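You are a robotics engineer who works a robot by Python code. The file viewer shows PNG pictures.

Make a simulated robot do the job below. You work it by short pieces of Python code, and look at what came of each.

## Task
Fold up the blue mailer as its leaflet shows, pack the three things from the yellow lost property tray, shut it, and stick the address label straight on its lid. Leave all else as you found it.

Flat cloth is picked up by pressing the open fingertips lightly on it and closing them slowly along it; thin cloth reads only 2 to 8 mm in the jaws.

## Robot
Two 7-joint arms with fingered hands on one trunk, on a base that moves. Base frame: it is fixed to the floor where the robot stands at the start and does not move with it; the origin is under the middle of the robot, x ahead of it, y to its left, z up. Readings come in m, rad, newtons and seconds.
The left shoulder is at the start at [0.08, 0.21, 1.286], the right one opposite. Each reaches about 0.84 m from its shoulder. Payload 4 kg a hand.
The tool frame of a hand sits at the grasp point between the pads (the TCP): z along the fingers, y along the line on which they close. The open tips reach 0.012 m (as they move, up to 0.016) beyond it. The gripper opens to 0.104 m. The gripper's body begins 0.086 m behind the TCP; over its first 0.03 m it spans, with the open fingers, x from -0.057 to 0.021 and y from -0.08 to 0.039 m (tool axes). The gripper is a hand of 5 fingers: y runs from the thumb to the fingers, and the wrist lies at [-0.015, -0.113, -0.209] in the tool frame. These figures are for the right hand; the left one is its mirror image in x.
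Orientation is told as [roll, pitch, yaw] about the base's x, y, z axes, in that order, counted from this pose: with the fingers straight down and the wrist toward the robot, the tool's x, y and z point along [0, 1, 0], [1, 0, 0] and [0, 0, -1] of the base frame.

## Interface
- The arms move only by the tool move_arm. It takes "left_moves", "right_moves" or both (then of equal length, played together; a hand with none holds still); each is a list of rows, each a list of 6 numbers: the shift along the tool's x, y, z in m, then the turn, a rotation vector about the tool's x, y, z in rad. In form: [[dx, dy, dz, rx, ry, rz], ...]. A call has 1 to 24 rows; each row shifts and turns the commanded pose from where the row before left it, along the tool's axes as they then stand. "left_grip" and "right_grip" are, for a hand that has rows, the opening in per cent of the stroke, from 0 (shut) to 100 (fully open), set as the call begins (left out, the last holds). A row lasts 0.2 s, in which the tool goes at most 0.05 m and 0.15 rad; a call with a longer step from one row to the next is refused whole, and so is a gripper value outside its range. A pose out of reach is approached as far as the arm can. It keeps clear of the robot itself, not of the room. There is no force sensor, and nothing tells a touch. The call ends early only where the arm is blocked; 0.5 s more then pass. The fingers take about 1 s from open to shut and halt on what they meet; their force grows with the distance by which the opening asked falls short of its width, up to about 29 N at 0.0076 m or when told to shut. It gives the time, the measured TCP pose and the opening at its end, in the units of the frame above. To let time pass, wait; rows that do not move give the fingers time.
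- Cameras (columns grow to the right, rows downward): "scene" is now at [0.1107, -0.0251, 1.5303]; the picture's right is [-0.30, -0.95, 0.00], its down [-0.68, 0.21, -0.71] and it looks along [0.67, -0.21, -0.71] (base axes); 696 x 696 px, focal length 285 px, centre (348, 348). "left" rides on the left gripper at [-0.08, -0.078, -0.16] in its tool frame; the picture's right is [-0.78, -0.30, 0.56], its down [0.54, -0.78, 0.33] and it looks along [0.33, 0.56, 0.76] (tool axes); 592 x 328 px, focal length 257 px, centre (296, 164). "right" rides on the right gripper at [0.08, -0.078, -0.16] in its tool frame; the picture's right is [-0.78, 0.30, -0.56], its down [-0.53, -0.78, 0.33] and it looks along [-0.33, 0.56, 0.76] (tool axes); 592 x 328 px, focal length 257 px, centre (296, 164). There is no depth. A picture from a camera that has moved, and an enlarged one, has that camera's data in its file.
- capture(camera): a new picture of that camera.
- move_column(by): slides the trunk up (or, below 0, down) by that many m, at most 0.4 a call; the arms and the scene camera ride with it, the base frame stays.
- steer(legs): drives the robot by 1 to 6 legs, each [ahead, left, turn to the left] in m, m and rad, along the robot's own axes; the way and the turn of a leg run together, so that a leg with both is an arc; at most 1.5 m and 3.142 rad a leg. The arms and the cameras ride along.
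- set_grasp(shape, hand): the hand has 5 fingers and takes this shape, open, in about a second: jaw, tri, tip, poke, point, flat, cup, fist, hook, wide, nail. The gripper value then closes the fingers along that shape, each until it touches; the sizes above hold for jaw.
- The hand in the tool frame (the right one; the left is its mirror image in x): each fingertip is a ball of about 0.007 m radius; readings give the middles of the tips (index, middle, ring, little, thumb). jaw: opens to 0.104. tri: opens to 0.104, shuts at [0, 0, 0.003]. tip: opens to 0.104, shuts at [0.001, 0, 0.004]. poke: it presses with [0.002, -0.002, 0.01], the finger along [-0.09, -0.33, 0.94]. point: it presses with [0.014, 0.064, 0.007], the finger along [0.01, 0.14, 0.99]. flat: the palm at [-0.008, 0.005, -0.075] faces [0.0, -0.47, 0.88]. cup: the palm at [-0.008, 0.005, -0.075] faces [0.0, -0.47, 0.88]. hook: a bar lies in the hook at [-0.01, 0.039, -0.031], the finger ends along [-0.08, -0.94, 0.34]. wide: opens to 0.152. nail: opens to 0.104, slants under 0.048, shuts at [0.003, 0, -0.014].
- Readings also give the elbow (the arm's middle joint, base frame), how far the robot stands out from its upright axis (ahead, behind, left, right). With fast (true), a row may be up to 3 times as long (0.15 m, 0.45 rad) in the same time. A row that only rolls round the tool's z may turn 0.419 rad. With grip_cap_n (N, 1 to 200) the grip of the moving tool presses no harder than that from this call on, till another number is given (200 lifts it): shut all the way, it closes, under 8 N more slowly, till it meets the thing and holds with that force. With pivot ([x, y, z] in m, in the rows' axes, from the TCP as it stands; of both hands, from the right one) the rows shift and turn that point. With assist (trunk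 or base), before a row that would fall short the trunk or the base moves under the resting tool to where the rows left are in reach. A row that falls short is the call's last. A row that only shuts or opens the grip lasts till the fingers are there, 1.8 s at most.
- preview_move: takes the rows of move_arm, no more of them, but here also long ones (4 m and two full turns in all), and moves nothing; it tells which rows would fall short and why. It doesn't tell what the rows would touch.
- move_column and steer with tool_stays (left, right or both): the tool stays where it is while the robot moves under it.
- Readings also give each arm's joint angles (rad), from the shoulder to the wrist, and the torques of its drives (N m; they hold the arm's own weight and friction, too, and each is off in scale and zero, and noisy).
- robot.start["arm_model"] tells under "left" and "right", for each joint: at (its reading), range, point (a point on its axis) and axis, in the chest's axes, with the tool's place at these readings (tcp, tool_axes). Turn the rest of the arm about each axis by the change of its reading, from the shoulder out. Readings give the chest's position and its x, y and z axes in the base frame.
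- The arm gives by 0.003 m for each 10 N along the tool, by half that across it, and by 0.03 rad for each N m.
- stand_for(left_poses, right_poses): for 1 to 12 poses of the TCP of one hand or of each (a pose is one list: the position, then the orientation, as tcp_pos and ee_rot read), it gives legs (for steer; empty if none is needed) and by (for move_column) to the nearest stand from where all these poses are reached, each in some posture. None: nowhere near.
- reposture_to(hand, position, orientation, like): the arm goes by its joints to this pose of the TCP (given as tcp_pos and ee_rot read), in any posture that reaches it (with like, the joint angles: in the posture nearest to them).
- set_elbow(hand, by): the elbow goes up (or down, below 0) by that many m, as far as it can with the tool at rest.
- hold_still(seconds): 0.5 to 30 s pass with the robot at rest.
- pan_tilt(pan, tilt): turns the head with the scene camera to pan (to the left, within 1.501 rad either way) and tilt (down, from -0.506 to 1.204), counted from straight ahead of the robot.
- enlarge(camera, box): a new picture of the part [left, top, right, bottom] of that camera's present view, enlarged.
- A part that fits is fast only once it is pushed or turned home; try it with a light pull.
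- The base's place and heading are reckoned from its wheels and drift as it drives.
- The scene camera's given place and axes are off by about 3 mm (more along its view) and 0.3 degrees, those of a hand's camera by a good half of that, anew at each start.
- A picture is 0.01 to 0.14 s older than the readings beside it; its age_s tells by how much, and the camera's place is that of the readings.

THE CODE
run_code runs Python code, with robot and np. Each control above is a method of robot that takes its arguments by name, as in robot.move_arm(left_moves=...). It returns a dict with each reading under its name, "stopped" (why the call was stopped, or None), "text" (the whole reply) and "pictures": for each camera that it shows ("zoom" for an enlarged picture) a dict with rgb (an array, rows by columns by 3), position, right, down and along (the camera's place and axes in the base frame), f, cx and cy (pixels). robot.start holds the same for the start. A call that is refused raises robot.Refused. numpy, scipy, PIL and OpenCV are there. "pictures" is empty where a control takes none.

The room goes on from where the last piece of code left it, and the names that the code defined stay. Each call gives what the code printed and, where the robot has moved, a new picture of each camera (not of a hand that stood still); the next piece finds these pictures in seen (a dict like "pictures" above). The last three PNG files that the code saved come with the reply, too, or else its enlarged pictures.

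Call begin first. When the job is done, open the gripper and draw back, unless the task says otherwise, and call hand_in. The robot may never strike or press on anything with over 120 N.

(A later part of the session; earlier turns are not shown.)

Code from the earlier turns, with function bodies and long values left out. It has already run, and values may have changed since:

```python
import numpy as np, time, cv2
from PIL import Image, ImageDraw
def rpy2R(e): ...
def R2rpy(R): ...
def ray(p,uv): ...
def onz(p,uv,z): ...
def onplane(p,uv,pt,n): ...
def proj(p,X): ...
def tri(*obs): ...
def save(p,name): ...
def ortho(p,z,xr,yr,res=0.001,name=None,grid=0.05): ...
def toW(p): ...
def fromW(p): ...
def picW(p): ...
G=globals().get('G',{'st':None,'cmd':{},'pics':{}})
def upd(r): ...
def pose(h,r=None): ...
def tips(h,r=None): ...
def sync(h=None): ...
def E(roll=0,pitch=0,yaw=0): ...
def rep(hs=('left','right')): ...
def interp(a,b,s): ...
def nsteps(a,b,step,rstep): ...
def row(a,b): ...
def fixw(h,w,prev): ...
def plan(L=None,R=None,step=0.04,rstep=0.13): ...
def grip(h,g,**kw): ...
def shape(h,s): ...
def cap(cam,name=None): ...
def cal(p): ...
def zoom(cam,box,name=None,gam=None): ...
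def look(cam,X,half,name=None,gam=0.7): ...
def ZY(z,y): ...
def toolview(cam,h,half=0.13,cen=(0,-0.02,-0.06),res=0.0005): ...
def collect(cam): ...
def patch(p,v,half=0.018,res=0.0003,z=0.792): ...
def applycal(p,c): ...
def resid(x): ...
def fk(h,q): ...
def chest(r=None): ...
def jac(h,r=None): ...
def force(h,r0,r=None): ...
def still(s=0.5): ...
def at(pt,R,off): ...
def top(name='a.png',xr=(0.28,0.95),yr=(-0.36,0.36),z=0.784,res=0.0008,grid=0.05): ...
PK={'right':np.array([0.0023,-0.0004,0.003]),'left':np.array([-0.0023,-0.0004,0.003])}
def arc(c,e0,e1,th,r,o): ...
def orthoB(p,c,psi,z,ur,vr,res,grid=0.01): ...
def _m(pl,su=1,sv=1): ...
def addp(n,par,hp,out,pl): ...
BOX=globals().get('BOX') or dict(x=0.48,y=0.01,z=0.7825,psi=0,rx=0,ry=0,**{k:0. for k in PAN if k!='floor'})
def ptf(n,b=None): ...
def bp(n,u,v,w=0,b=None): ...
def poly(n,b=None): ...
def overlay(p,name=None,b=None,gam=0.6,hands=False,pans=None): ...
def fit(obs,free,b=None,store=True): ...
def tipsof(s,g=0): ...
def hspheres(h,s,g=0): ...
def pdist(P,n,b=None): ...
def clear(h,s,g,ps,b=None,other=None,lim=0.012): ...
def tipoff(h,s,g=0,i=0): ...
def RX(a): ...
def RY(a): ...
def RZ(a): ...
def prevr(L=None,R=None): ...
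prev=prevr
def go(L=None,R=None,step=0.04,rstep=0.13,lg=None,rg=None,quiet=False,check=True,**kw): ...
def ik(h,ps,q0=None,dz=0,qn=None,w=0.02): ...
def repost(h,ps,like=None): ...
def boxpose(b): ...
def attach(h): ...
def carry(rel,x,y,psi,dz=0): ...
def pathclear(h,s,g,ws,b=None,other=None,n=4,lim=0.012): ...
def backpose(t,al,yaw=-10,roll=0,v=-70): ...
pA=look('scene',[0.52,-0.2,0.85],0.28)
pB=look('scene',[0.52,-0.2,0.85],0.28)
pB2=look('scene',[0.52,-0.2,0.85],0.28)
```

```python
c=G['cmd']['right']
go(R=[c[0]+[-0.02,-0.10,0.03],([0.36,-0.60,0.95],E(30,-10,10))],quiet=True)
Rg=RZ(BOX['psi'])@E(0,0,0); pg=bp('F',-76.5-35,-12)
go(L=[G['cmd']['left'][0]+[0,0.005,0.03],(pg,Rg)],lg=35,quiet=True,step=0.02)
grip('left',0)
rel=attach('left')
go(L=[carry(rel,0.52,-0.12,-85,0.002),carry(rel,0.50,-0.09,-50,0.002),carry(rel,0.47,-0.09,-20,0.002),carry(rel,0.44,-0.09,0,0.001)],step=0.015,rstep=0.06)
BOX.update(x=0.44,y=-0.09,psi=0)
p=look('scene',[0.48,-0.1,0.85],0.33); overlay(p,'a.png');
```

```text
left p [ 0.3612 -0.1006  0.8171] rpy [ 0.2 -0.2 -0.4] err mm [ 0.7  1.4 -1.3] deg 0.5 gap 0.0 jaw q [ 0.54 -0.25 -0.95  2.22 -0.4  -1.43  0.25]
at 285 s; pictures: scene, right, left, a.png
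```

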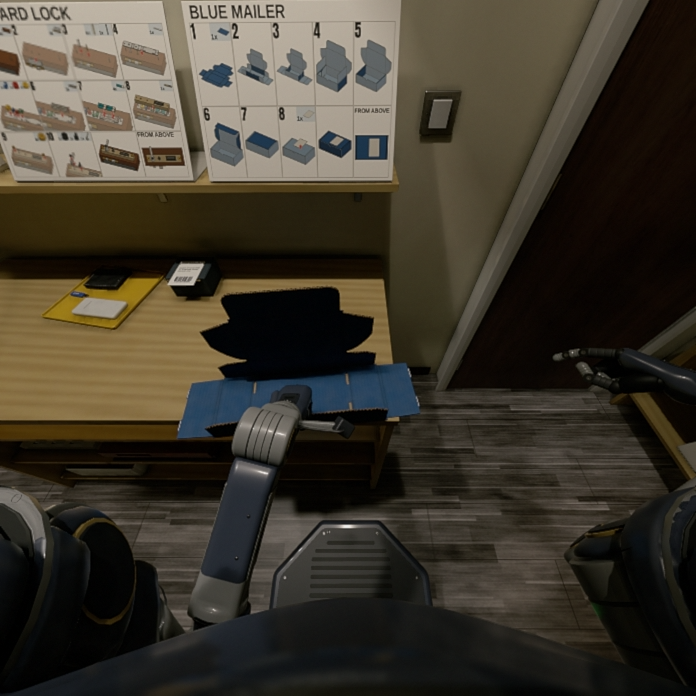

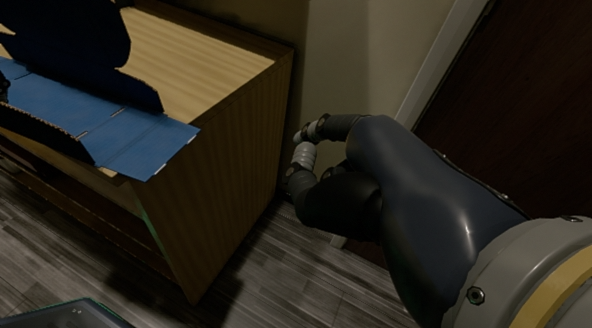

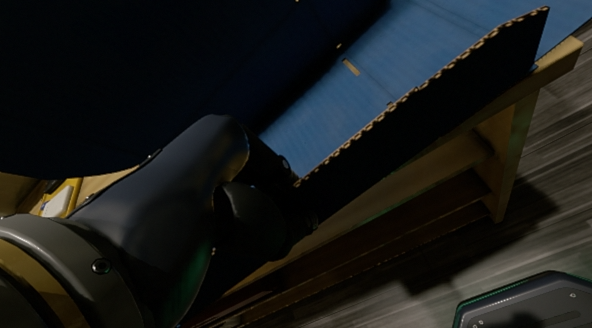

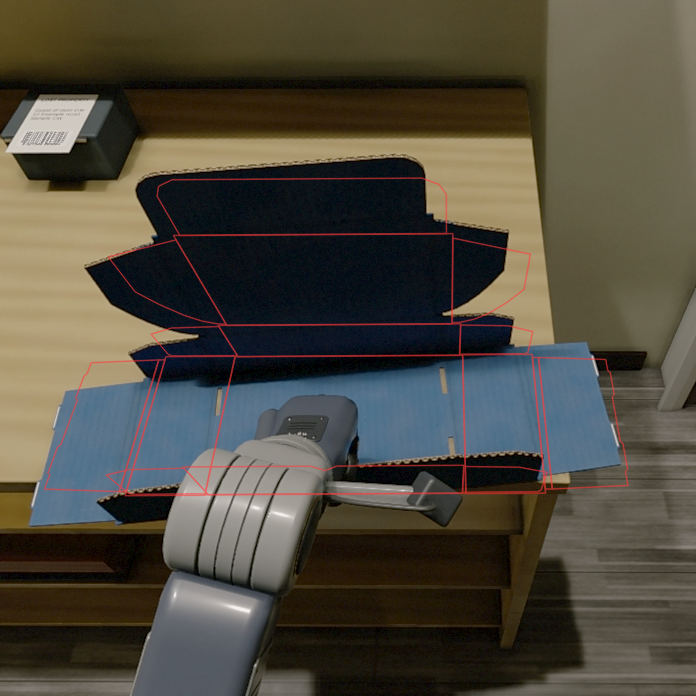

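```python
fit([(p,'floor',40,-114,(443,380)),(p,'floor',40,114,(219,402)),(p,'IR',-70,-271,(619,465)),(p,'IR',70,-271,(586,343)),(p,'IL',-70,271,(30,526)),(p,'IL',70,271,(65,391)),(p,'dR',269,-172.5,(508,231)),(p,'dL',269,172.5,(85,267)),(p,'eBL',131,189,(129,354)),(p,'eFL',-131,189,(96,501)),(p,'eFR',-131,-189,(542,457))],['x','y','psi','B','lid','F'])
rel=attach('left')
go(L=[carry(rel,0.44,-0.09,0,0)],step=0.01,rstep=0.04,quiet=True)
grip('left',35)
go(L=[G['cmd']['left'][0]+[-0.003,0,0.09]],quiet=True)
r=upd(robot.steer(legs=[[-0.12,0,0],[0,0.11,0]])); print(r['robot x, y, heading'],r['stopped']); sync()
go(L=[([0.36,0.20,0.95],E(0,0,-20))],R=[([0.36,-0.40,0.95],E(0,0,20))])
upd(robot.pan_tilt(pan=0.0,tilt=0.8))
BOX.update(x=0.44,y=-0.09,psi=0)
p=look('scene',[0.46,-0.09,0.87],0.30); overlay(p,'a.png');
```

```text
{'x': 0.4333, 'y': -0.0802, 'psi': 5.9, 'B': 96.4, 'lid': -2.7, 'F': 86.9} res mm [1.  0.6 1.1 0.6 1.  0.5 0.6 0.8 0.8 0.9 0.7]
[0.0199, -0.3842, -0.182] None
left p [0.359  0.1984 0.948 ] rpy [ -0.1  -0.1 -20. ] err mm [-1.  -1.6 -2. ] deg 0.1 gap 0.0349 jaw q [ 0.82  0.7  -0.5   1.88  0.73 -1.83 -0.24]
right p [ 0.3599 -0.3991  0.9513] rpy [-0.3  0.1 20.1] err mm [-0.1  0.9  1.3] deg 0.3 gap 0.0963 point q [ 1.08  0.85 -0.8   1.84  0.94 -1.68 -0.15]
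at 294 s; pictures: scene, right, left, a.png
```

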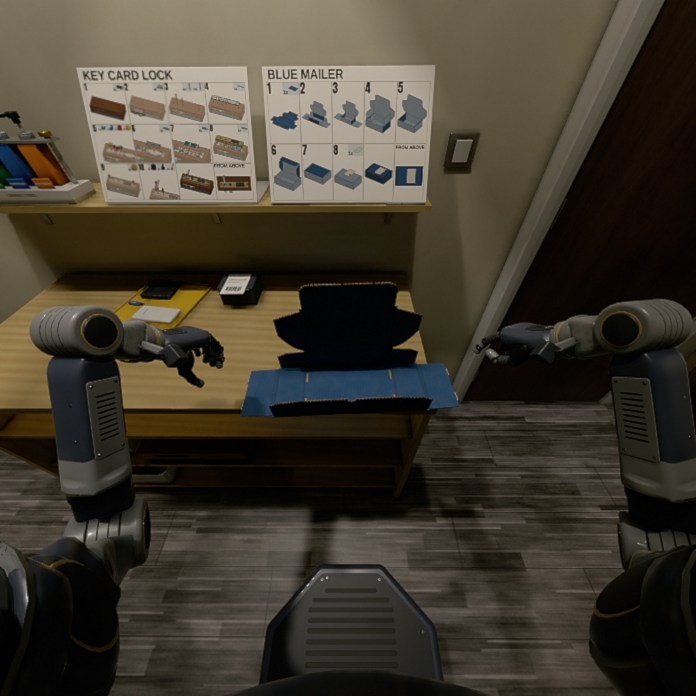

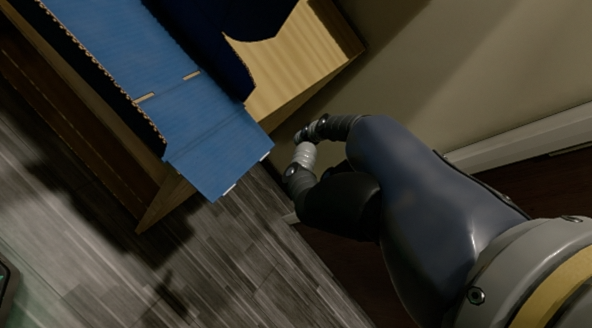

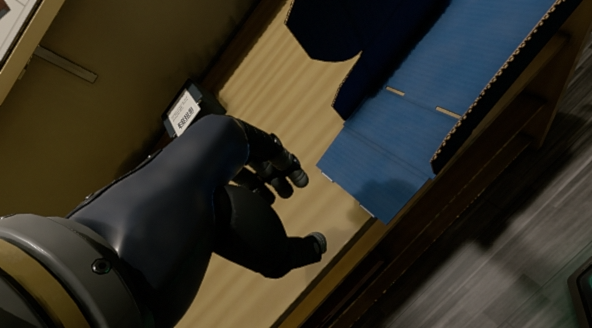

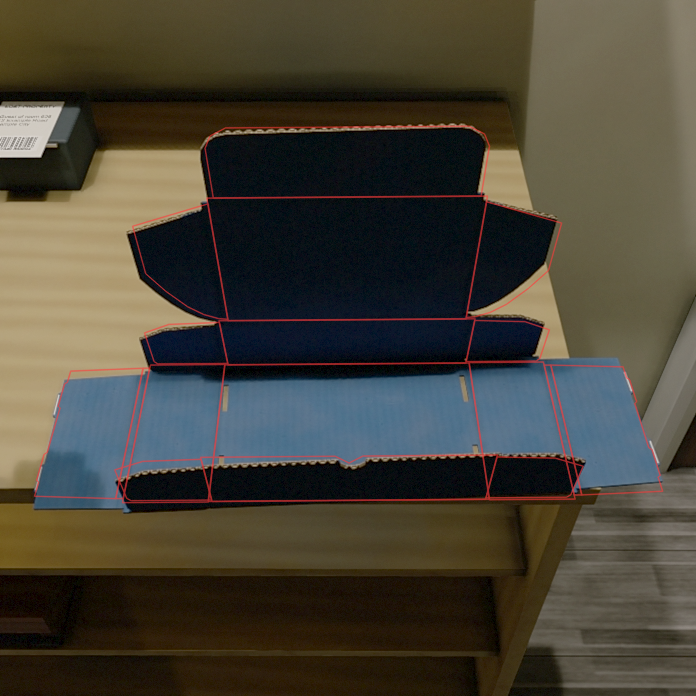

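```python
fit([(p,'floor',40,-114,(464,389)),(p,'floor',40,114,(225,398)),(p,'IR',-70,-271,(660,483)),(p,'IR',70,-271,(617,359)),(p,'IL',-70,271,(34,509)),(p,'IL',70,271,(65,380)),(p,'dR',269,-172.5,(556,216)),(p,'dL',269,172.5,(127,232)),(p,'eBL',131,189,(140,339)),(p,'eFL',-131,189,(116,482)),(p,'eFR',-131,-189,(585,461))],['x','y','psi','B','lid','F'])
def BR(roll=0,pitch=0,yaw=0): return RZ(BOX['psi'])@E(roll,pitch,yaw)
def holdpose(h,u,v,R,g,s='jaw',hz=0.0):
    T=tipsof(s,g).copy()
    if h=='left': T[:,0]*=-1
    low=(T@R.T)[:,2].min(); pt=bp('floor',u,v); pt[2]=0.7905+hz-low; return (pt,R)
open('lib.py','a').write('''
def BR(roll=0,pitch=0,yaw=0): return RZ(BOX['psi'])@E(roll,pitch,yaw)
def holdpose(h,u,v,R,g,s='jaw',hz=0.0):
    T=tipsof(s,g).copy()
    if h=='left': T[:,0]*=-1
    low=(T@R.T)[:,2].min(); pt=bp('floor',u,v); pt[2]=0.7905+hz-low; return (pt,R)
''')
HL=holdpose('left',-5,55,BR(5,0,-80),100); print(HL, clear('left','jaw',100,HL), ik('left',HL))
print(clear('left','jaw',100,holdpose('left',-5,55,BR(-5,0,-80),100)))
oth=('left','jaw',100,HL)
def earpose(h,n,a,R,r=55,hh=50):
    su=-1 if n[1]=='F' else 1; sv=1 if n[2]=='L' else -1
    return at(bp(n,su*(76.5+hh),sv*(117.3+r),-8.5,dict(BOX,**{n:a})),R,PK[h])
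b0=dict(BOX,B=90,lid=-3)
for a,R in ((0,BR(0,-20,0)),(30,BR(0,-20,15)),(60,BR(0,-20,30)),(90,BR(0,-20,45)),(110,BR(0,-20,55)),(128,BR(0,-20,65))):
    ps=earpose('right','eFR',a,R); print(a,clear('right','poke',0,ps,dict(b0,eFR=a),oth),ik('right',ps)[0].round(2))
for a,R in ((-15,BR(0,-58,90)),(0,BR(0,-58,90)),(30,BR(0,-55,85)),(60,BR(0,-45,75)),(90,BR(0,-35,60)),(110,BR(0,-30,50)),(128,BR(0,-25,45))):
    ps=earpose('right','eBR',a,R,hh=45); print(a,clear('right','poke',0,ps,dict(b0,eBR=max(a,0),eFR=88),oth),ik('right',ps)[0].round(2))
```

```text
{'x': 0.439, 'y': -0.0893, 'psi': 2.3, 'B': 95.4, 'lid': -1.9, 'F': 84.6} res mm [0.4 0.7 2.  0.3 0.7 0.7 0.8 0.7 0.4 0.6 0.5]
(array([ 0.4319, -0.0345,  0.795 ]), array([[ 0.9734,  0.2128,  0.0852],
       [ 0.212 , -0.9771,  0.0185],
       [ 0.0872, -0.    , -0.9962]])) {'floor': 'f0tip 0', 'SL': 'thtip 4', 'table': 'f0tip 2'} (array([-0.1045,  0.6332,  0.0096,  1.2183,  0.5772, -1.5486, -1.2077]), 9.199352457162199e-06, array([0.1231, 0.1036, 0.9025]), array([0.4045, 0.0756, 1.0047]))
{'floor': 'f1tip 0', 'B': 'f3 8', 'lid': 'palm 2', 'SL': 'thtip 4', 'dL': 'wrist 4', 'table': 'f1tip 2'}
0 {'eFR': 'f0tip -1'} [-0.02 -0.11 -0.03  2.07 -0.   -0.96 -0.  ]
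30 {'eFR': 'f0tip -1'} [ 0.06  0.05  0.06  1.94  0.4  -1.07 -0.45]
60 {'eFR': 'f0tip -1'} [ 0.09  0.21  0.1   1.77  0.64 -1.22 -0.74]
90 {'eFR': 'f0tip -1'} [ 0.08  0.35  0.11  1.61  0.78 -1.37 -0.94]
110 {'eFR': 'f0tip -0'} [ 0.07  0.42  0.11  1.51  0.85 -1.47 -1.06]
128 {'eFR': 'f0tip 0'} [ 0.05  0.49  0.11  1.42  0.9  -1.57 -1.18]
-15 {'eBR': 'f0 8'} [ 0.31  1.08  0.38  0.08  1.11 -1.69 -2.03]
0 {'eBR': 'f0tip -5'} [ 0.32  1.07  0.38  0.08  1.1  -1.73 -2.03]
30 {'eBR': 'f0tip -3'} [ 0.34  1.05  0.37  0.08  1.09 -1.75 -2.05]
60 {'eBR': 'f0tip -2'} [ 0.25  0.86  0.32  0.49  1.14 -1.71 -1.84]
90 {'eBR': 'f0tip 1'} [ 0.13  0.54  0.22  1.12  1.13 -1.45 -1.45]
110 {'eFR': 'th -4', 'eBR': 'f0tip 2'} [ 0.07  0.42  0.14  1.34  1.01 -1.25 -1.21]
128 {'eFR': 'th -6', 'eBR': 'f0tip 3', 'dR': 'f3 11'} [ 0.02  0.42  0.08  1.4   0.85 -1.17 -1.01]
at 294 s; pictures: none, as the robot has not moved
```

```python
go(L=[([0.33,0.20,0.97],E(0,0,-20))],R=[([0.30,-0.40,0.97],E(0,-20,20))],quiet=True)
r=upd(robot.steer(legs=[[0.07,0,0]])); print(r['robot x, y, heading'],r['stopped']); sync()
shape('right','poke')
def hold(h,ps,g,press=0.006):
    go(**{h[0].upper():[(ps[0]+[0,0,0.10],ps[1]),(ps[0]+[0,0,0.006],ps[1])],h[0]+'g':g},quiet=True); r0=G['st']
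    go(**{h[0].upper():[(ps[0]-[0,0,press],ps[1])]},quiet=True); print('hold',force(h,r0).round(1),tips(h)[:,2])
def unhold(h,up=0.10):
    c=G['cmd'][h]; go(**{h[0].upper():[c[0]+[0,0,0.015],c[0]+[0,0,up]]},quiet=True)
import inspect
open('lib.py','a').write('''
def hold(h,ps,g,press=0.006):
    go(**{h[0].upper():[(ps[0]+[0,0,0.10],ps[1]),(ps[0]+[0,0,0.006],ps[1])],h[0]+'g':g},quiet=True); r0=G['st']
    go(**{h[0].upper():[(ps[0]-[0,0,press],ps[1])]},quiet=True); print('hold',force(h,r0).round(1),tips(h)[:,2])
def unhold(h,up=0.10):
    c=G['cmd'][h]; go(**{h[0].upper():[c[0]+[0,0,0.015],c[0]+[0,0,up]]},quiet=True)
''')
HL=holdpose('left',-8,52,BR(4,0,-80),100)
hold('left',HL,100)
Rl=BR(0,-60,15)
def lidpush(B,l): return at(bp('lid',260,-70,8.5,dict(BOX,B=B,lid=l)),Rl,PK['right'])
w=[lidpush(105,0),lidpush(95,-2),lidpush(80,-12)]
pathclear('right','poke',0,[G['cmd']['right']]+w[:1],None,('left','jaw',100,HL))
go(R=w[:2],quiet=True); go(R=w[2:],step=0.01,quiet=True); still(1)
pA=look('scene',[0.46,-0.09,0.87],0.30)
go(R=w[1::-1],step=0.006,quiet=True)
pB=look('scene',[0.46,-0.09,0.87],0.30)
Image.fromarray(np.hstack([overlay(pA,b=dict(BOX,B=80,lid=-12)),overlay(pB,b=dict(BOX,B=90,lid=-4))])).save('a.png')
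```

```text
[0.0829, -0.3969, -0.189] None
hold [ 1.5 -1.3 -9.2] [0.7905 0.7902 0.7954 0.8154 0.7892]
at 315 s; pictures: scene, right, left, a.png
```

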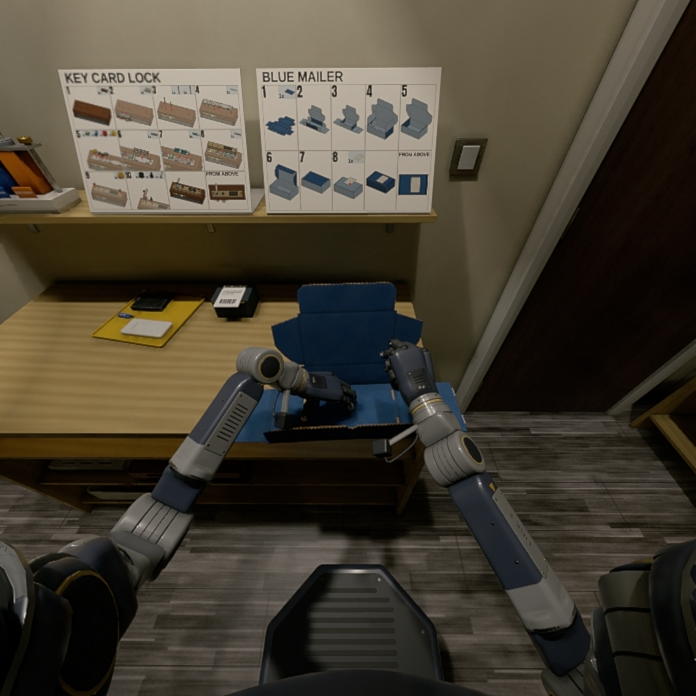

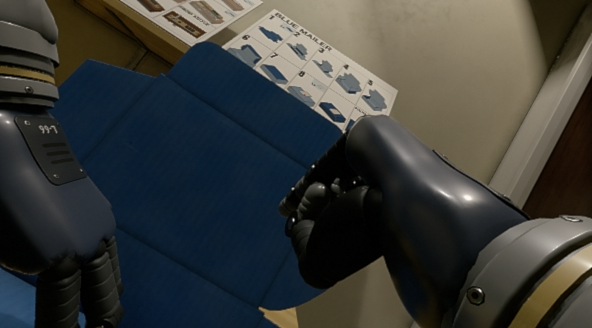

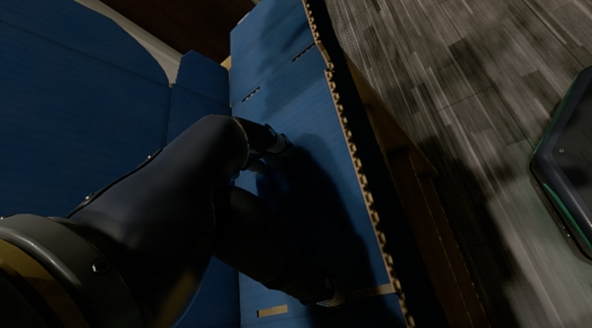

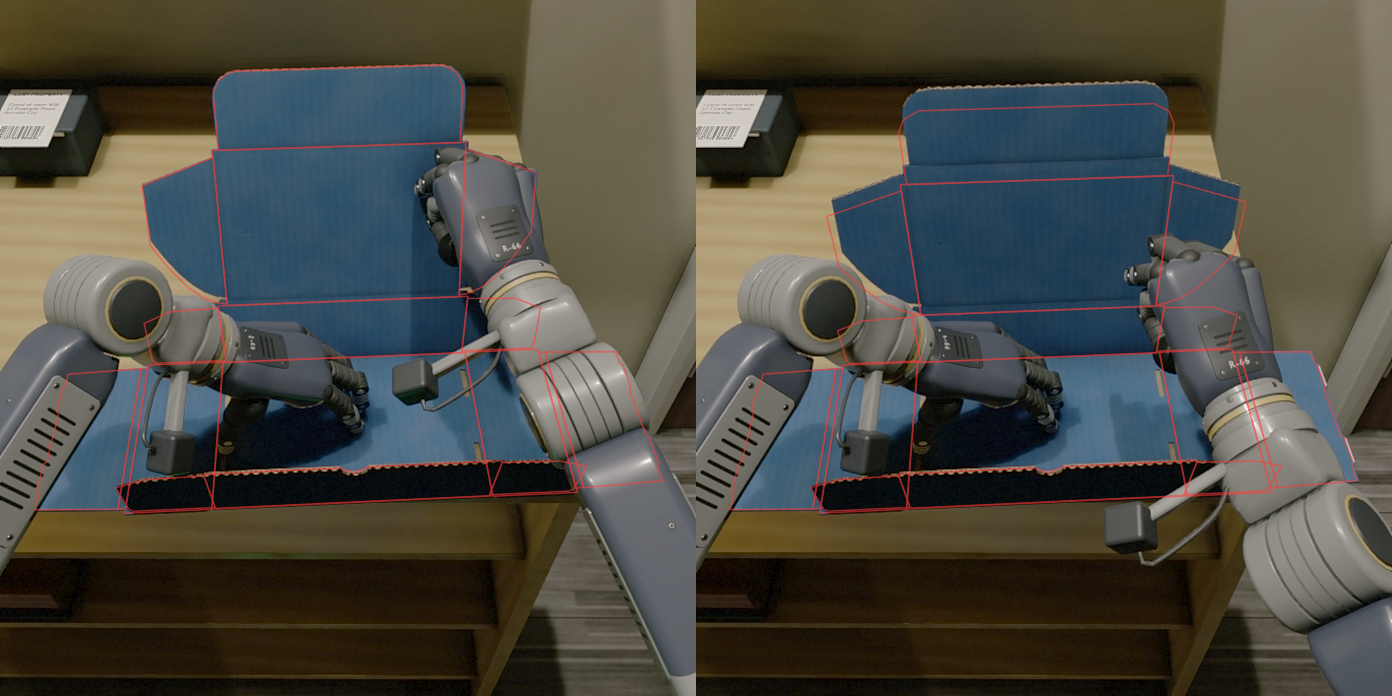

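```python
pr=look('right',bp('B',140,-100),0.09,'a.png')
fit([(pB,'dR',269,-172.5,(544,186)),(pB,'dL',269,172.5,(136,200)),(pB,'lid',149,-109,(462,303)),(pB,'lid',149,109,(222,310)),(pB,'lid',298.5,-109,(473,158)),(pB,'lid',298.5,109,(207,166))],['B','lid'])
overlay(pr,'a.png');
```

```text
{'B': 86.2, 'lid': -8.9} res mm [1.  0.8 2.9 3.4 1.2 0.4]
at 318 s; pictures: a.png
```

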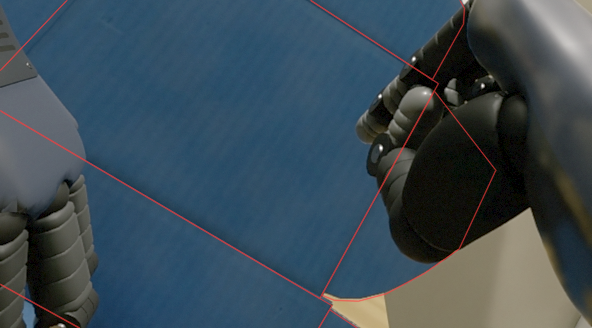

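```python
oth=('left','jaw',100,G['cmd']['left'])
sq=[(-12,BR(0,-58,95)),(0,BR(0,-58,95)),(30,BR(0,-55,88)),(60,BR(0,-45,75)),(90,BR(0,-35,60)),(108,BR(0,-30,50)),(124,BR(0,-25,45))]
w=[earpose('right','eBR',a,R,r=55,hh=42) for a,R in sq]
pre=[at(bp('floor',0,-240,130),BR(0,-55,50),PK['right']),at(bp('floor',50,-225,50),sq[0][1],PK['right']),at(bp('floor',98,-215,45),sq[0][1],PK['right'])]
pathclear('right','poke',0,[G['cmd']['right']]+pre+w[:1],None,oth)
for (a,R),ps in zip(sq,w): print(a,clear('right','poke',0,ps,dict(BOX,eBR=max(a,0)),oth))
print(prev(R=pre+w))
```

```text
seg 3 0.5 {'eBR': 'f0tip 11'}
  seg 3 0.75 {'eBR': 'f0 10'}
  seg 3 1.0 {'eBR': 'f0 9'}
-12 {'eBR': 'f0 9'}
0 {'eBR': 'f0 -2'}
30 {'eBR': 'f0tip 0'}
60 {'eBR': 'f0tip 1'}
90 {'eBR': 'f0tip 1'}
108 {'eBR': 'f0tip 0'}
124 {'eBR': 'f0tip 0'}
right hand would fall short: row 2, 3, 4, 5, 6 (row 2: joint 4, 6 at its end (1 is at the shoulder); short by 0.024 m and 0.209 rad; another posture of the arm reaches the last pose; with assist the robot looks for a place from which the rows are in reach)
at 320 s; pictures: scene, left
```

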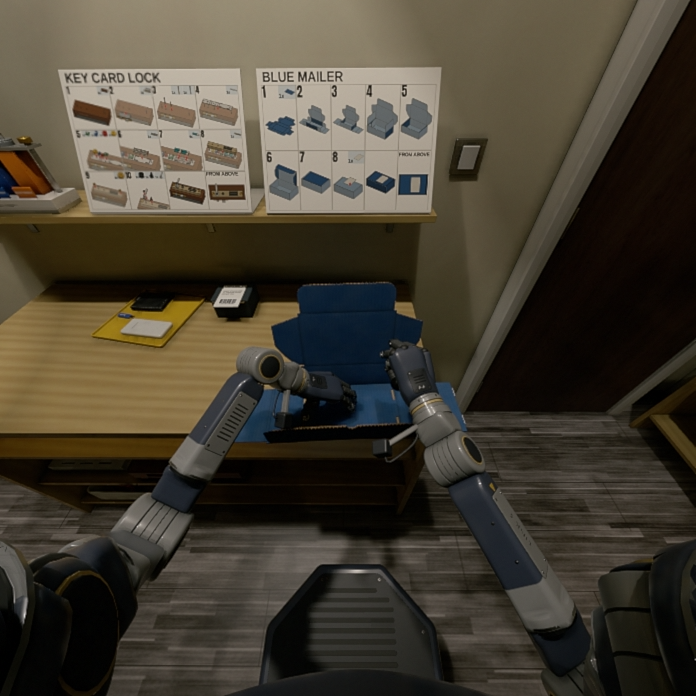

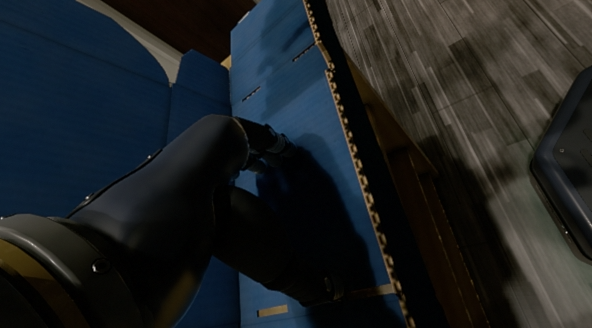

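```python
for R00 in ((45,0,0),(45,0,15),(40,0,25),(55,0,15)):
    sq=[(-12,BR(*R00),62),(0,BR(*R00),62),(30,BR(R00[0],0,R00[2]+5),60),(60,BR(35,-10,30),57),(90,BR(15,-20,40),55),(108,BR(5,-25,45),55),(124,BR(0,-25,45),55)]
    w=[earpose('right','eBR',a,R,r=r_,hh=42) for a,R,r_ in sq]
    pre=[at(bp('floor',0,-240,130),BR(30,-25,15),PK['right']),at(bp('floor',50,-225,55),sq[0][1],PK['right']),at(bp('floor',98,-210,45),sq[0][1],PK['right'])]
    print(R00); pathclear('right','poke',0,[G['cmd']['right']]+pre+w[:1],None,oth,lim=0.005)
    print([(a,clear('right','poke',0,ps,dict(BOX,eBR=max(a,0)),oth,0.006)) for (a,R,_),ps in zip(sq,w)])
    print(prev(R=pre+w)[:200])
```

```text
(45, 0, 0)
  seg 3 1.0 {'eBR': 'th 4'}
[(-12, {'eBR': 'th 4'}), (0, {'eBR': 'f0tip 1'}), (30, {'eBR': 'f0tip 1'}), (60, {'eBR': 'f0tip 1'}), (90, {'eBR': 'f0tip 1'}), (108, {'eBR': 'f0tip 1'}), (124, {'eBR': 'f0tip 0'})]
every row is in reach
(45, 0, 15)
[(-12, {}), (0, {'eBR': 'f0tip 1'}), (30, {'eBR': 'f0tip 0'}), (60, {'eBR': 'f0tip 1'}), (90, {'eBR': 'f0tip 1'}), (108, {'eBR': 'f0tip 1'}), (124, {'eBR': 'f0tip 0'})]
every row is in reach
(40, 0, 25)
[(-12, {}), (0, {'eBR': 'f0tip 1'}), (30, {'eBR': 'f0tip 0'}), (60, {'eBR': 'f0tip 1'}), (90, {'eBR': 'f0tip 1'}), (108, {'eBR': 'f0tip 1'}), (124, {'eBR': 'f0tip 0'})]
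every row is in reach
(55, 0, 15)
[(-12, {}), (0, {'eBR': 'f0tip 1'}), (30, {'eBR': 'f0tip 0'}), (60, {'eBR': 'f0tip 1'}), (90, {'eBR': 'f0tip 1'}), (108, {'eBR': 'f0tip 1'}), (124, {'eBR': 'f0tip 0'})]
every row is in reach
at 323 s; pictures: scene
```

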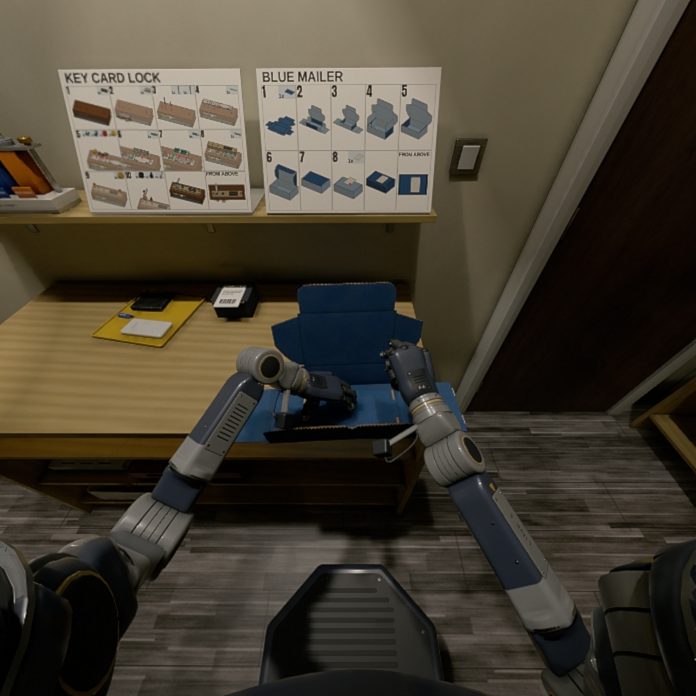

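```python
def backear(h,amax=124):
    s=1 if h=='right' else -1; n='eBR' if h=='right' else 'eBL'; sv=-s
    B_=lambda r_,p_,y_: BR(r_*s,p_,y_*s)
    sq=[(-12,B_(45,0,15),60),(0,B_(45,0,15),60),(30,B_(45,0,20),58),(60,B_(35,-10,30),56),(90,B_(15,-20,40),55),(108,B_(5,-25,45),55),(amax,B_(0,-25,45),55)]
    w=[earpose(h,n,a,R,r=r_,hh=42) for a,R,r_ in sq]
    pre=[at(bp('floor',0,240*sv,130),B_(30,-25,15),PK[h]),at(bp('floor',50,225*sv,55),sq[0][1],PK[h]),at(bp('floor',98,210*sv,45),sq[0][1],PK[h])]
    return pre,w
pre,w=backear('right')
go(R=pre,quiet=True); go(R=w,step=0.012,rstep=0.08,quiet=True)
pA=look('scene',bp('floor',0,-110,40),0.16)
go(R=[w[-2],w[-3],w[-4]],step=0.008,rstep=0.08,quiet=True)
go(R=[G['cmd']['right'][0]+[-0.03,-0.04,0.08]],quiet=True)
pB=look('scene',bp('floor',0,-110,40),0.16)
Image.fromarray(np.hstack([overlay(pA,b=dict(BOX,eBR=122)),overlay(pB,b=dict(BOX,eBR=85))])).save('a.png')
```

```text
at 340 s; pictures: scene, right, left, a.png
```

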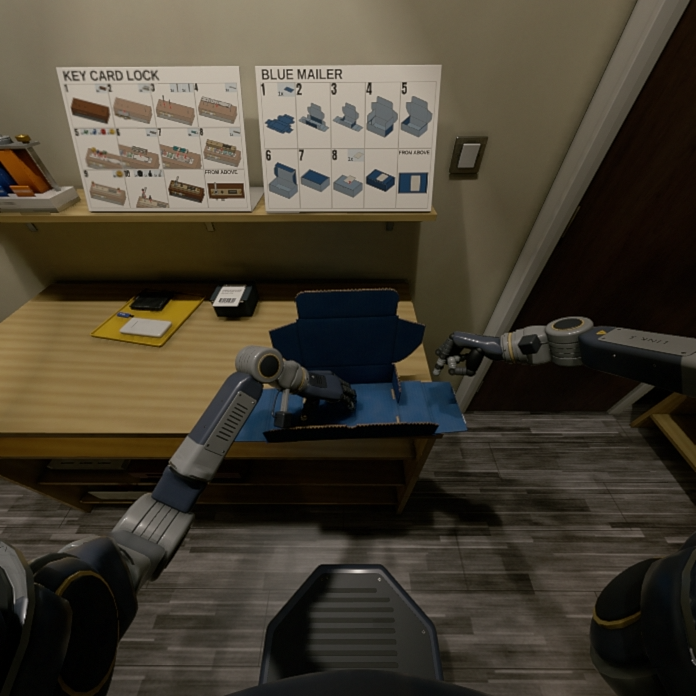

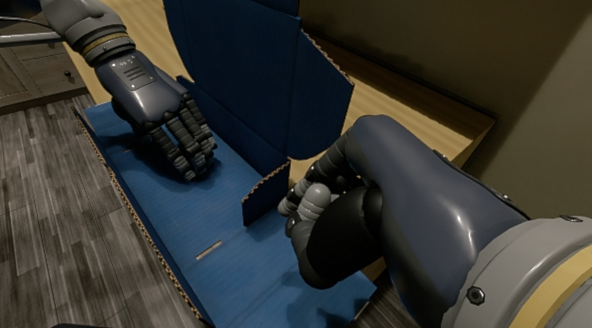

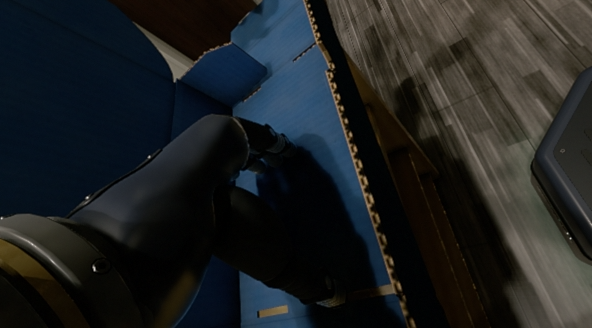

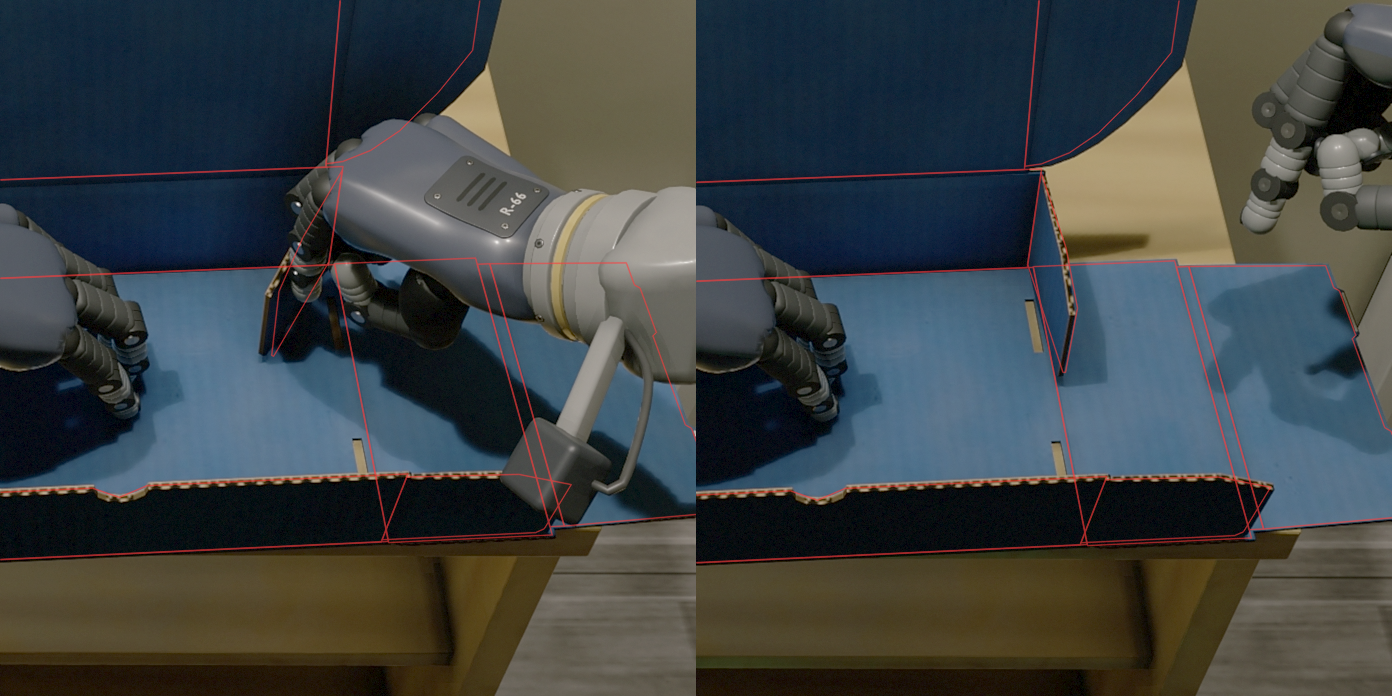

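```python
BOX.update(eBR=86,lid=-3,B=86.5)
def frontear(h,amax=124):
    s=1 if h=='right' else -1; n='eFR' if h=='right' else 'eFL'; sv=-s
    B_=lambda r_,p_,y_: BR(r_*s,p_,y_*s)
    sq=[(-15,B_(0,-20,10)),(0,B_(0,-20,10)),(30,B_(0,-20,20)),(60,B_(0,-20,32)),(90,B_(0,-20,45)),(108,B_(0,-20,55)),(amax,B_(0,-20,62))]
    w=[earpose(h,n,a,R,r=52,hh=50) for a,R in sq]
    return [(w[0][0]+[0,0,0.07],w[0][1])],w,sq
pre,w,sq=frontear('right')
pathclear('right','poke',0,[G['cmd']['right']]+pre+w[:1],None,oth,lim=0.005)
print([(a,clear('right','poke',0,ps,dict(BOX,eFR=max(a,0)),oth,0.006)) for (a,R),ps in zip(sq,w)])
go(R=pre+w[:1],quiet=True); go(R=w[1:],step=0.012,rstep=0.08,quiet=True)
pA=look('scene',bp('floor',0,-110,40),0.16)
go(R=[w[-2],w[-3],w[-4]],step=0.008,rstep=0.08,quiet=True)
go(R=[G['cmd']['right'][0]+[0.0,-0.02,0.08],([0.42,-0.36,0.95],E(0,0,40))],quiet=True)
pB=look('scene',bp('floor',0,-110,40),0.16)
Image.fromarray(np.hstack([overlay(pA,b=dict(BOX,eFR=122)),overlay(pB,b=dict(BOX,eFR=85))])).save('a.png')
```

```text
[(-15, {}), (0, {'eFR': 'f0 -1'}), (30, {'eFR': 'f0 -1'}), (60, {'eFR': 'f0tip -1'}), (90, {'eFR': 'f0tip -1'}), (108, {'eFR': 'f0tip -0'}), (124, {'eFR': 'f0tip 0'})]
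at 359 s; pictures: scene, right, a.png
```

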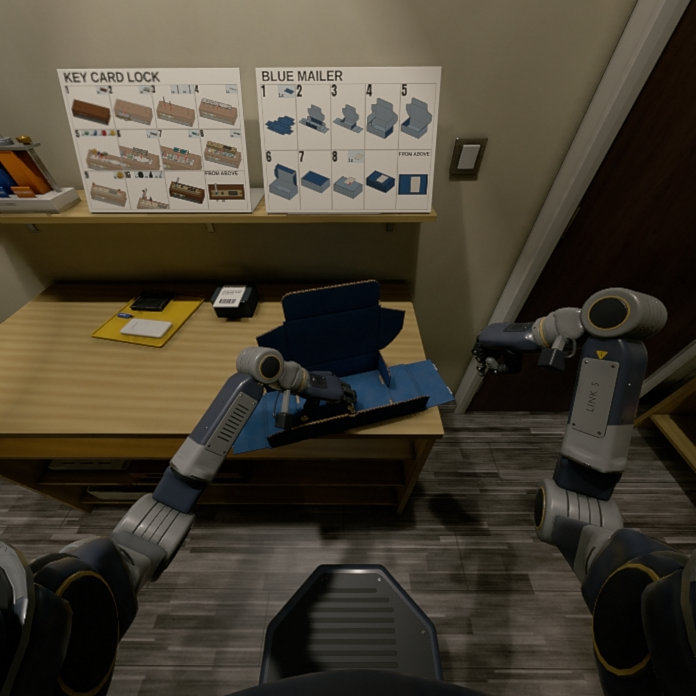

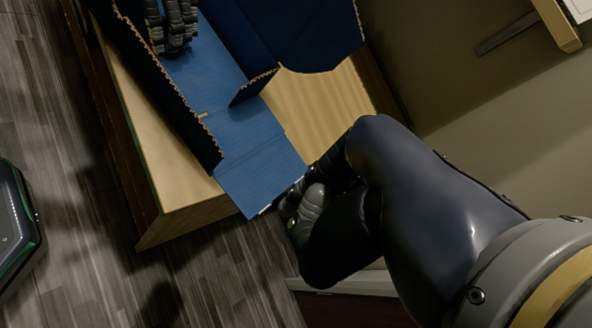

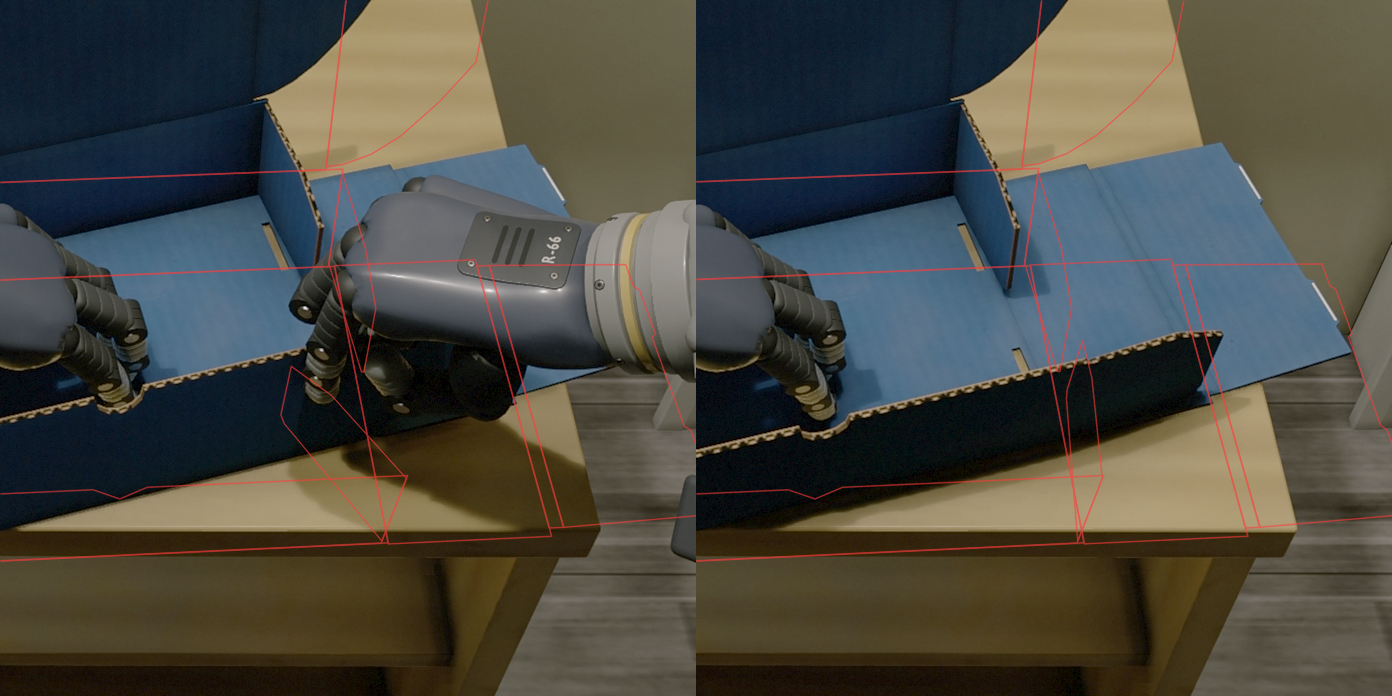

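```python
unhold('left',0.12)
go(L=[([0.40,0.15,0.95],E(0,0,-45))],quiet=True)
p=look('scene',[0.46,-0.09,0.87],0.30); overlay(p,'a.png',b=dict(BOX,psi=16,y=-0.08,x=0.468,F=92));
```

```text
at 364 s; pictures: scene, left, a.png
```

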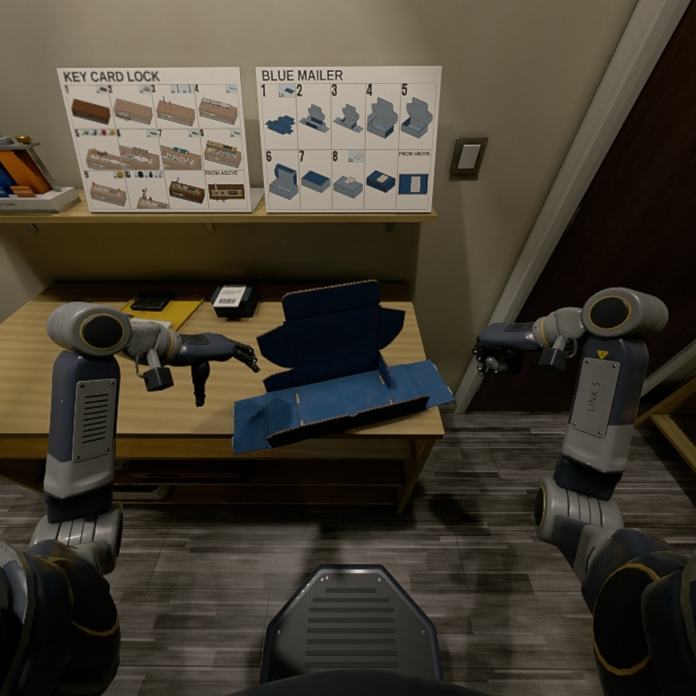

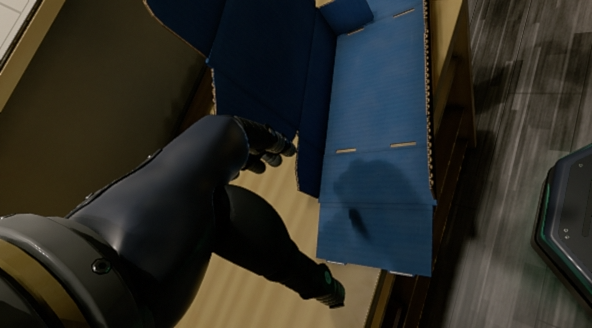

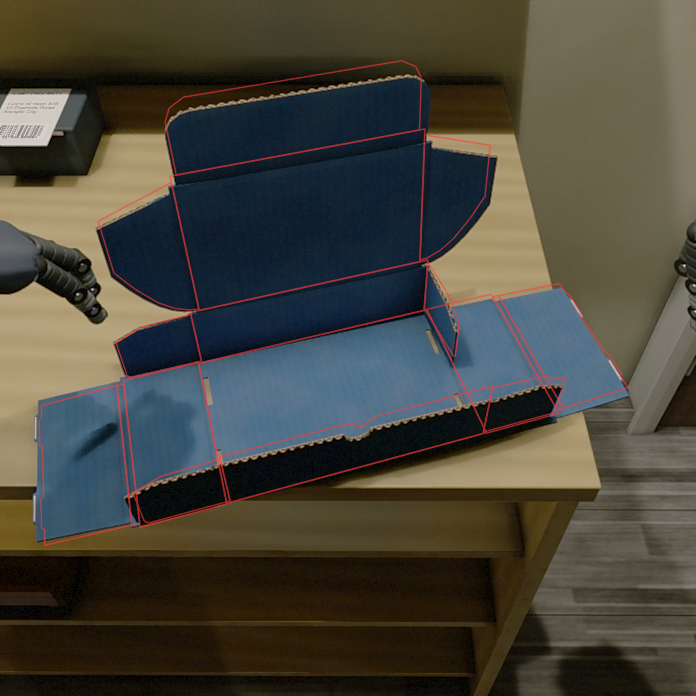

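```python
fit([(p,'floor',40,-114,(434,342)),(p,'floor',40,114,(209,391)),(p,'IR',-70,-271,(629,396)),(p,'IR',70,-271,(561,284)),(p,'IL',-70,271,(36,543)),(p,'IL',70,271,(38,401)),(p,'dR',269,-172.5,(497,157)),(p,'dL',269,172.5,(96,229)),(p,'eBL',131,189,(113,343)),(p,'eFL',-131,189,(125,497)),(p,'eFR',-131,-189,(561,386)),(p,'eBR',131,-189,(457,331))],['x','y','psi','B','lid','F','eBR','eFR'])
HL=holdpose('left',-8,25,BR(2,1,-85),100); print(clear('left','jaw',100,HL))
hold('left',HL,100,0.014)
oth=('left','jaw',100,HL)
pre,w,sq=frontear('right')
print([(a,clear('right','poke',0,ps,dict(BOX,eFR=max(a,0)),oth,0.006)) for (a,R),ps in zip(sq,w)])
go(R=pre+w[:1],quiet=True); go(R=w[1:3],step=0.012,rstep=0.08,quiet=True)
pA=look('scene',bp('floor',0,-110,40),0.16); overlay(pA,'a.png',b=dict(BOX,eFR=30));
```

```text
{'x': 0.4658, 'y': -0.0767, 'psi': 14.7, 'B': 89.1, 'lid': -1.0, 'F': 86.8, 'eBR': 86.8, 'eFR': 4.0} res mm [2.  0.8 2.2 5.1 2.2 1.4 0.4 0.4 0.7 0.7 1.2 0. ]
{'floor': 'f0tip 0', 'table': 'f0tip 2'}
hold [  0.7  -0.9 -22.7] [0.7905 0.792  0.7951 0.8147 0.7895]
[(-15, {}), (0, {'eFR': 'f0 -1'}), (30, {'eFR': 'f0 -1'}), (60, {'eFR': 'f0 -1'}), (90, {'eFR': 'f0tip -1'}), (108, {'eFR': 'f0tip -0'}), (124, {'eFR': 'f0tip -0'})]
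at 372 s; pictures: scene, right, left, a.png
```

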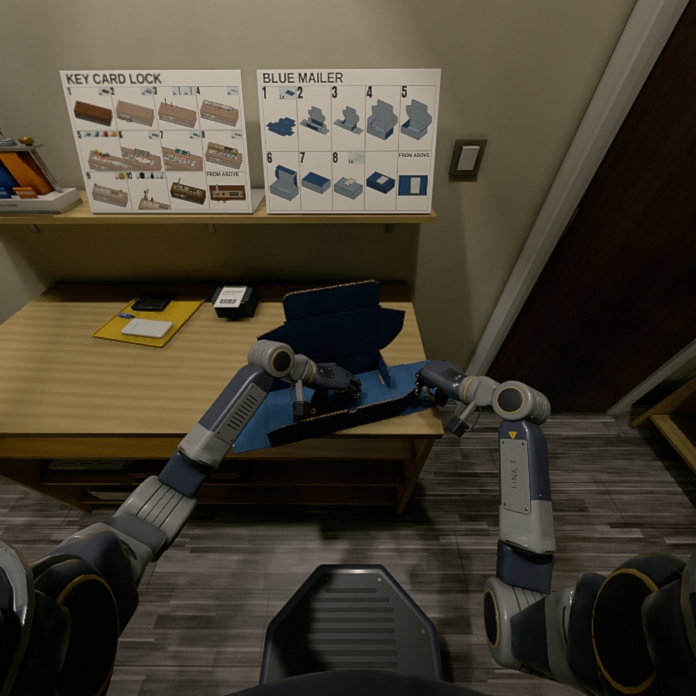

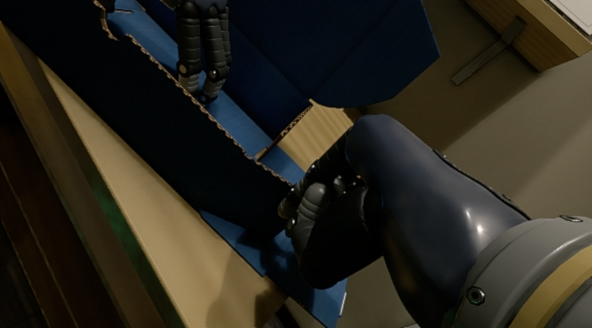

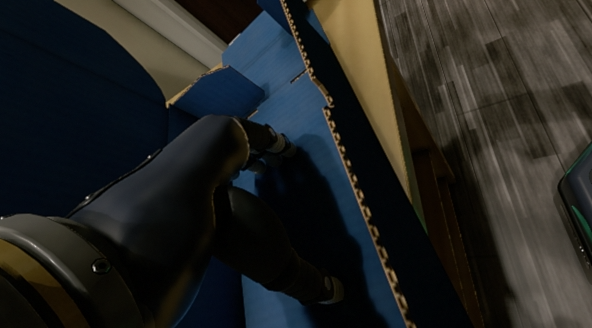

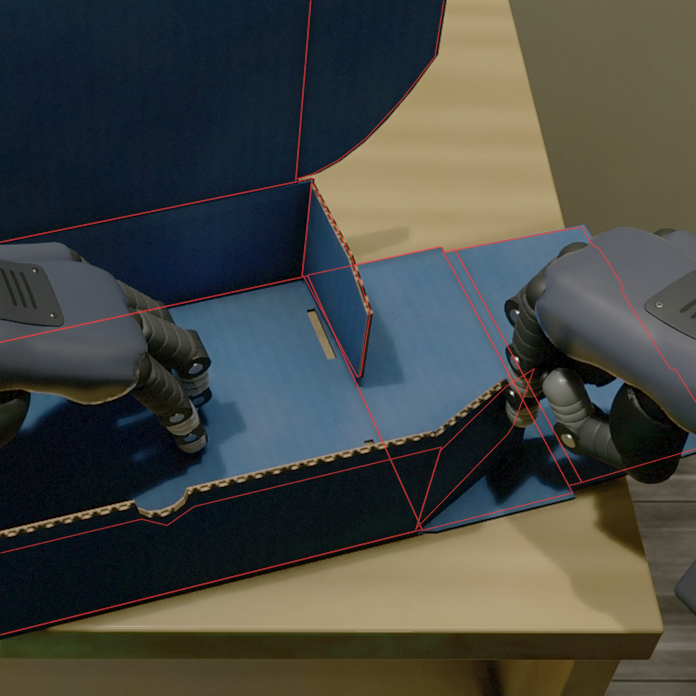

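```python
go(R=w[3:5],step=0.012,rstep=0.08,quiet=True)
p0=look('scene',bp('floor',0,-110,40),0.16)
go(R=w[5:],step=0.012,rstep=0.08,quiet=True)
pA=look('scene',bp('floor',0,-110,40),0.16)
go(R=[w[-2],w[-3],w[-4]],step=0.008,rstep=0.08,quiet=True)
go(R=[G['cmd']['right'][0]+[0.0,-0.02,0.08],([0.42,-0.36,0.95],E(0,0,40))],quiet=True)
pB=look('scene',bp('floor',0,-110,40),0.16)
Image.fromarray(np.hstack([overlay(pA,b=dict(BOX,eFR=122)),overlay(pB,b=dict(BOX,eFR=85))])).save('a.png')
```

```text
at 385 s; pictures: scene, right, a.png
```

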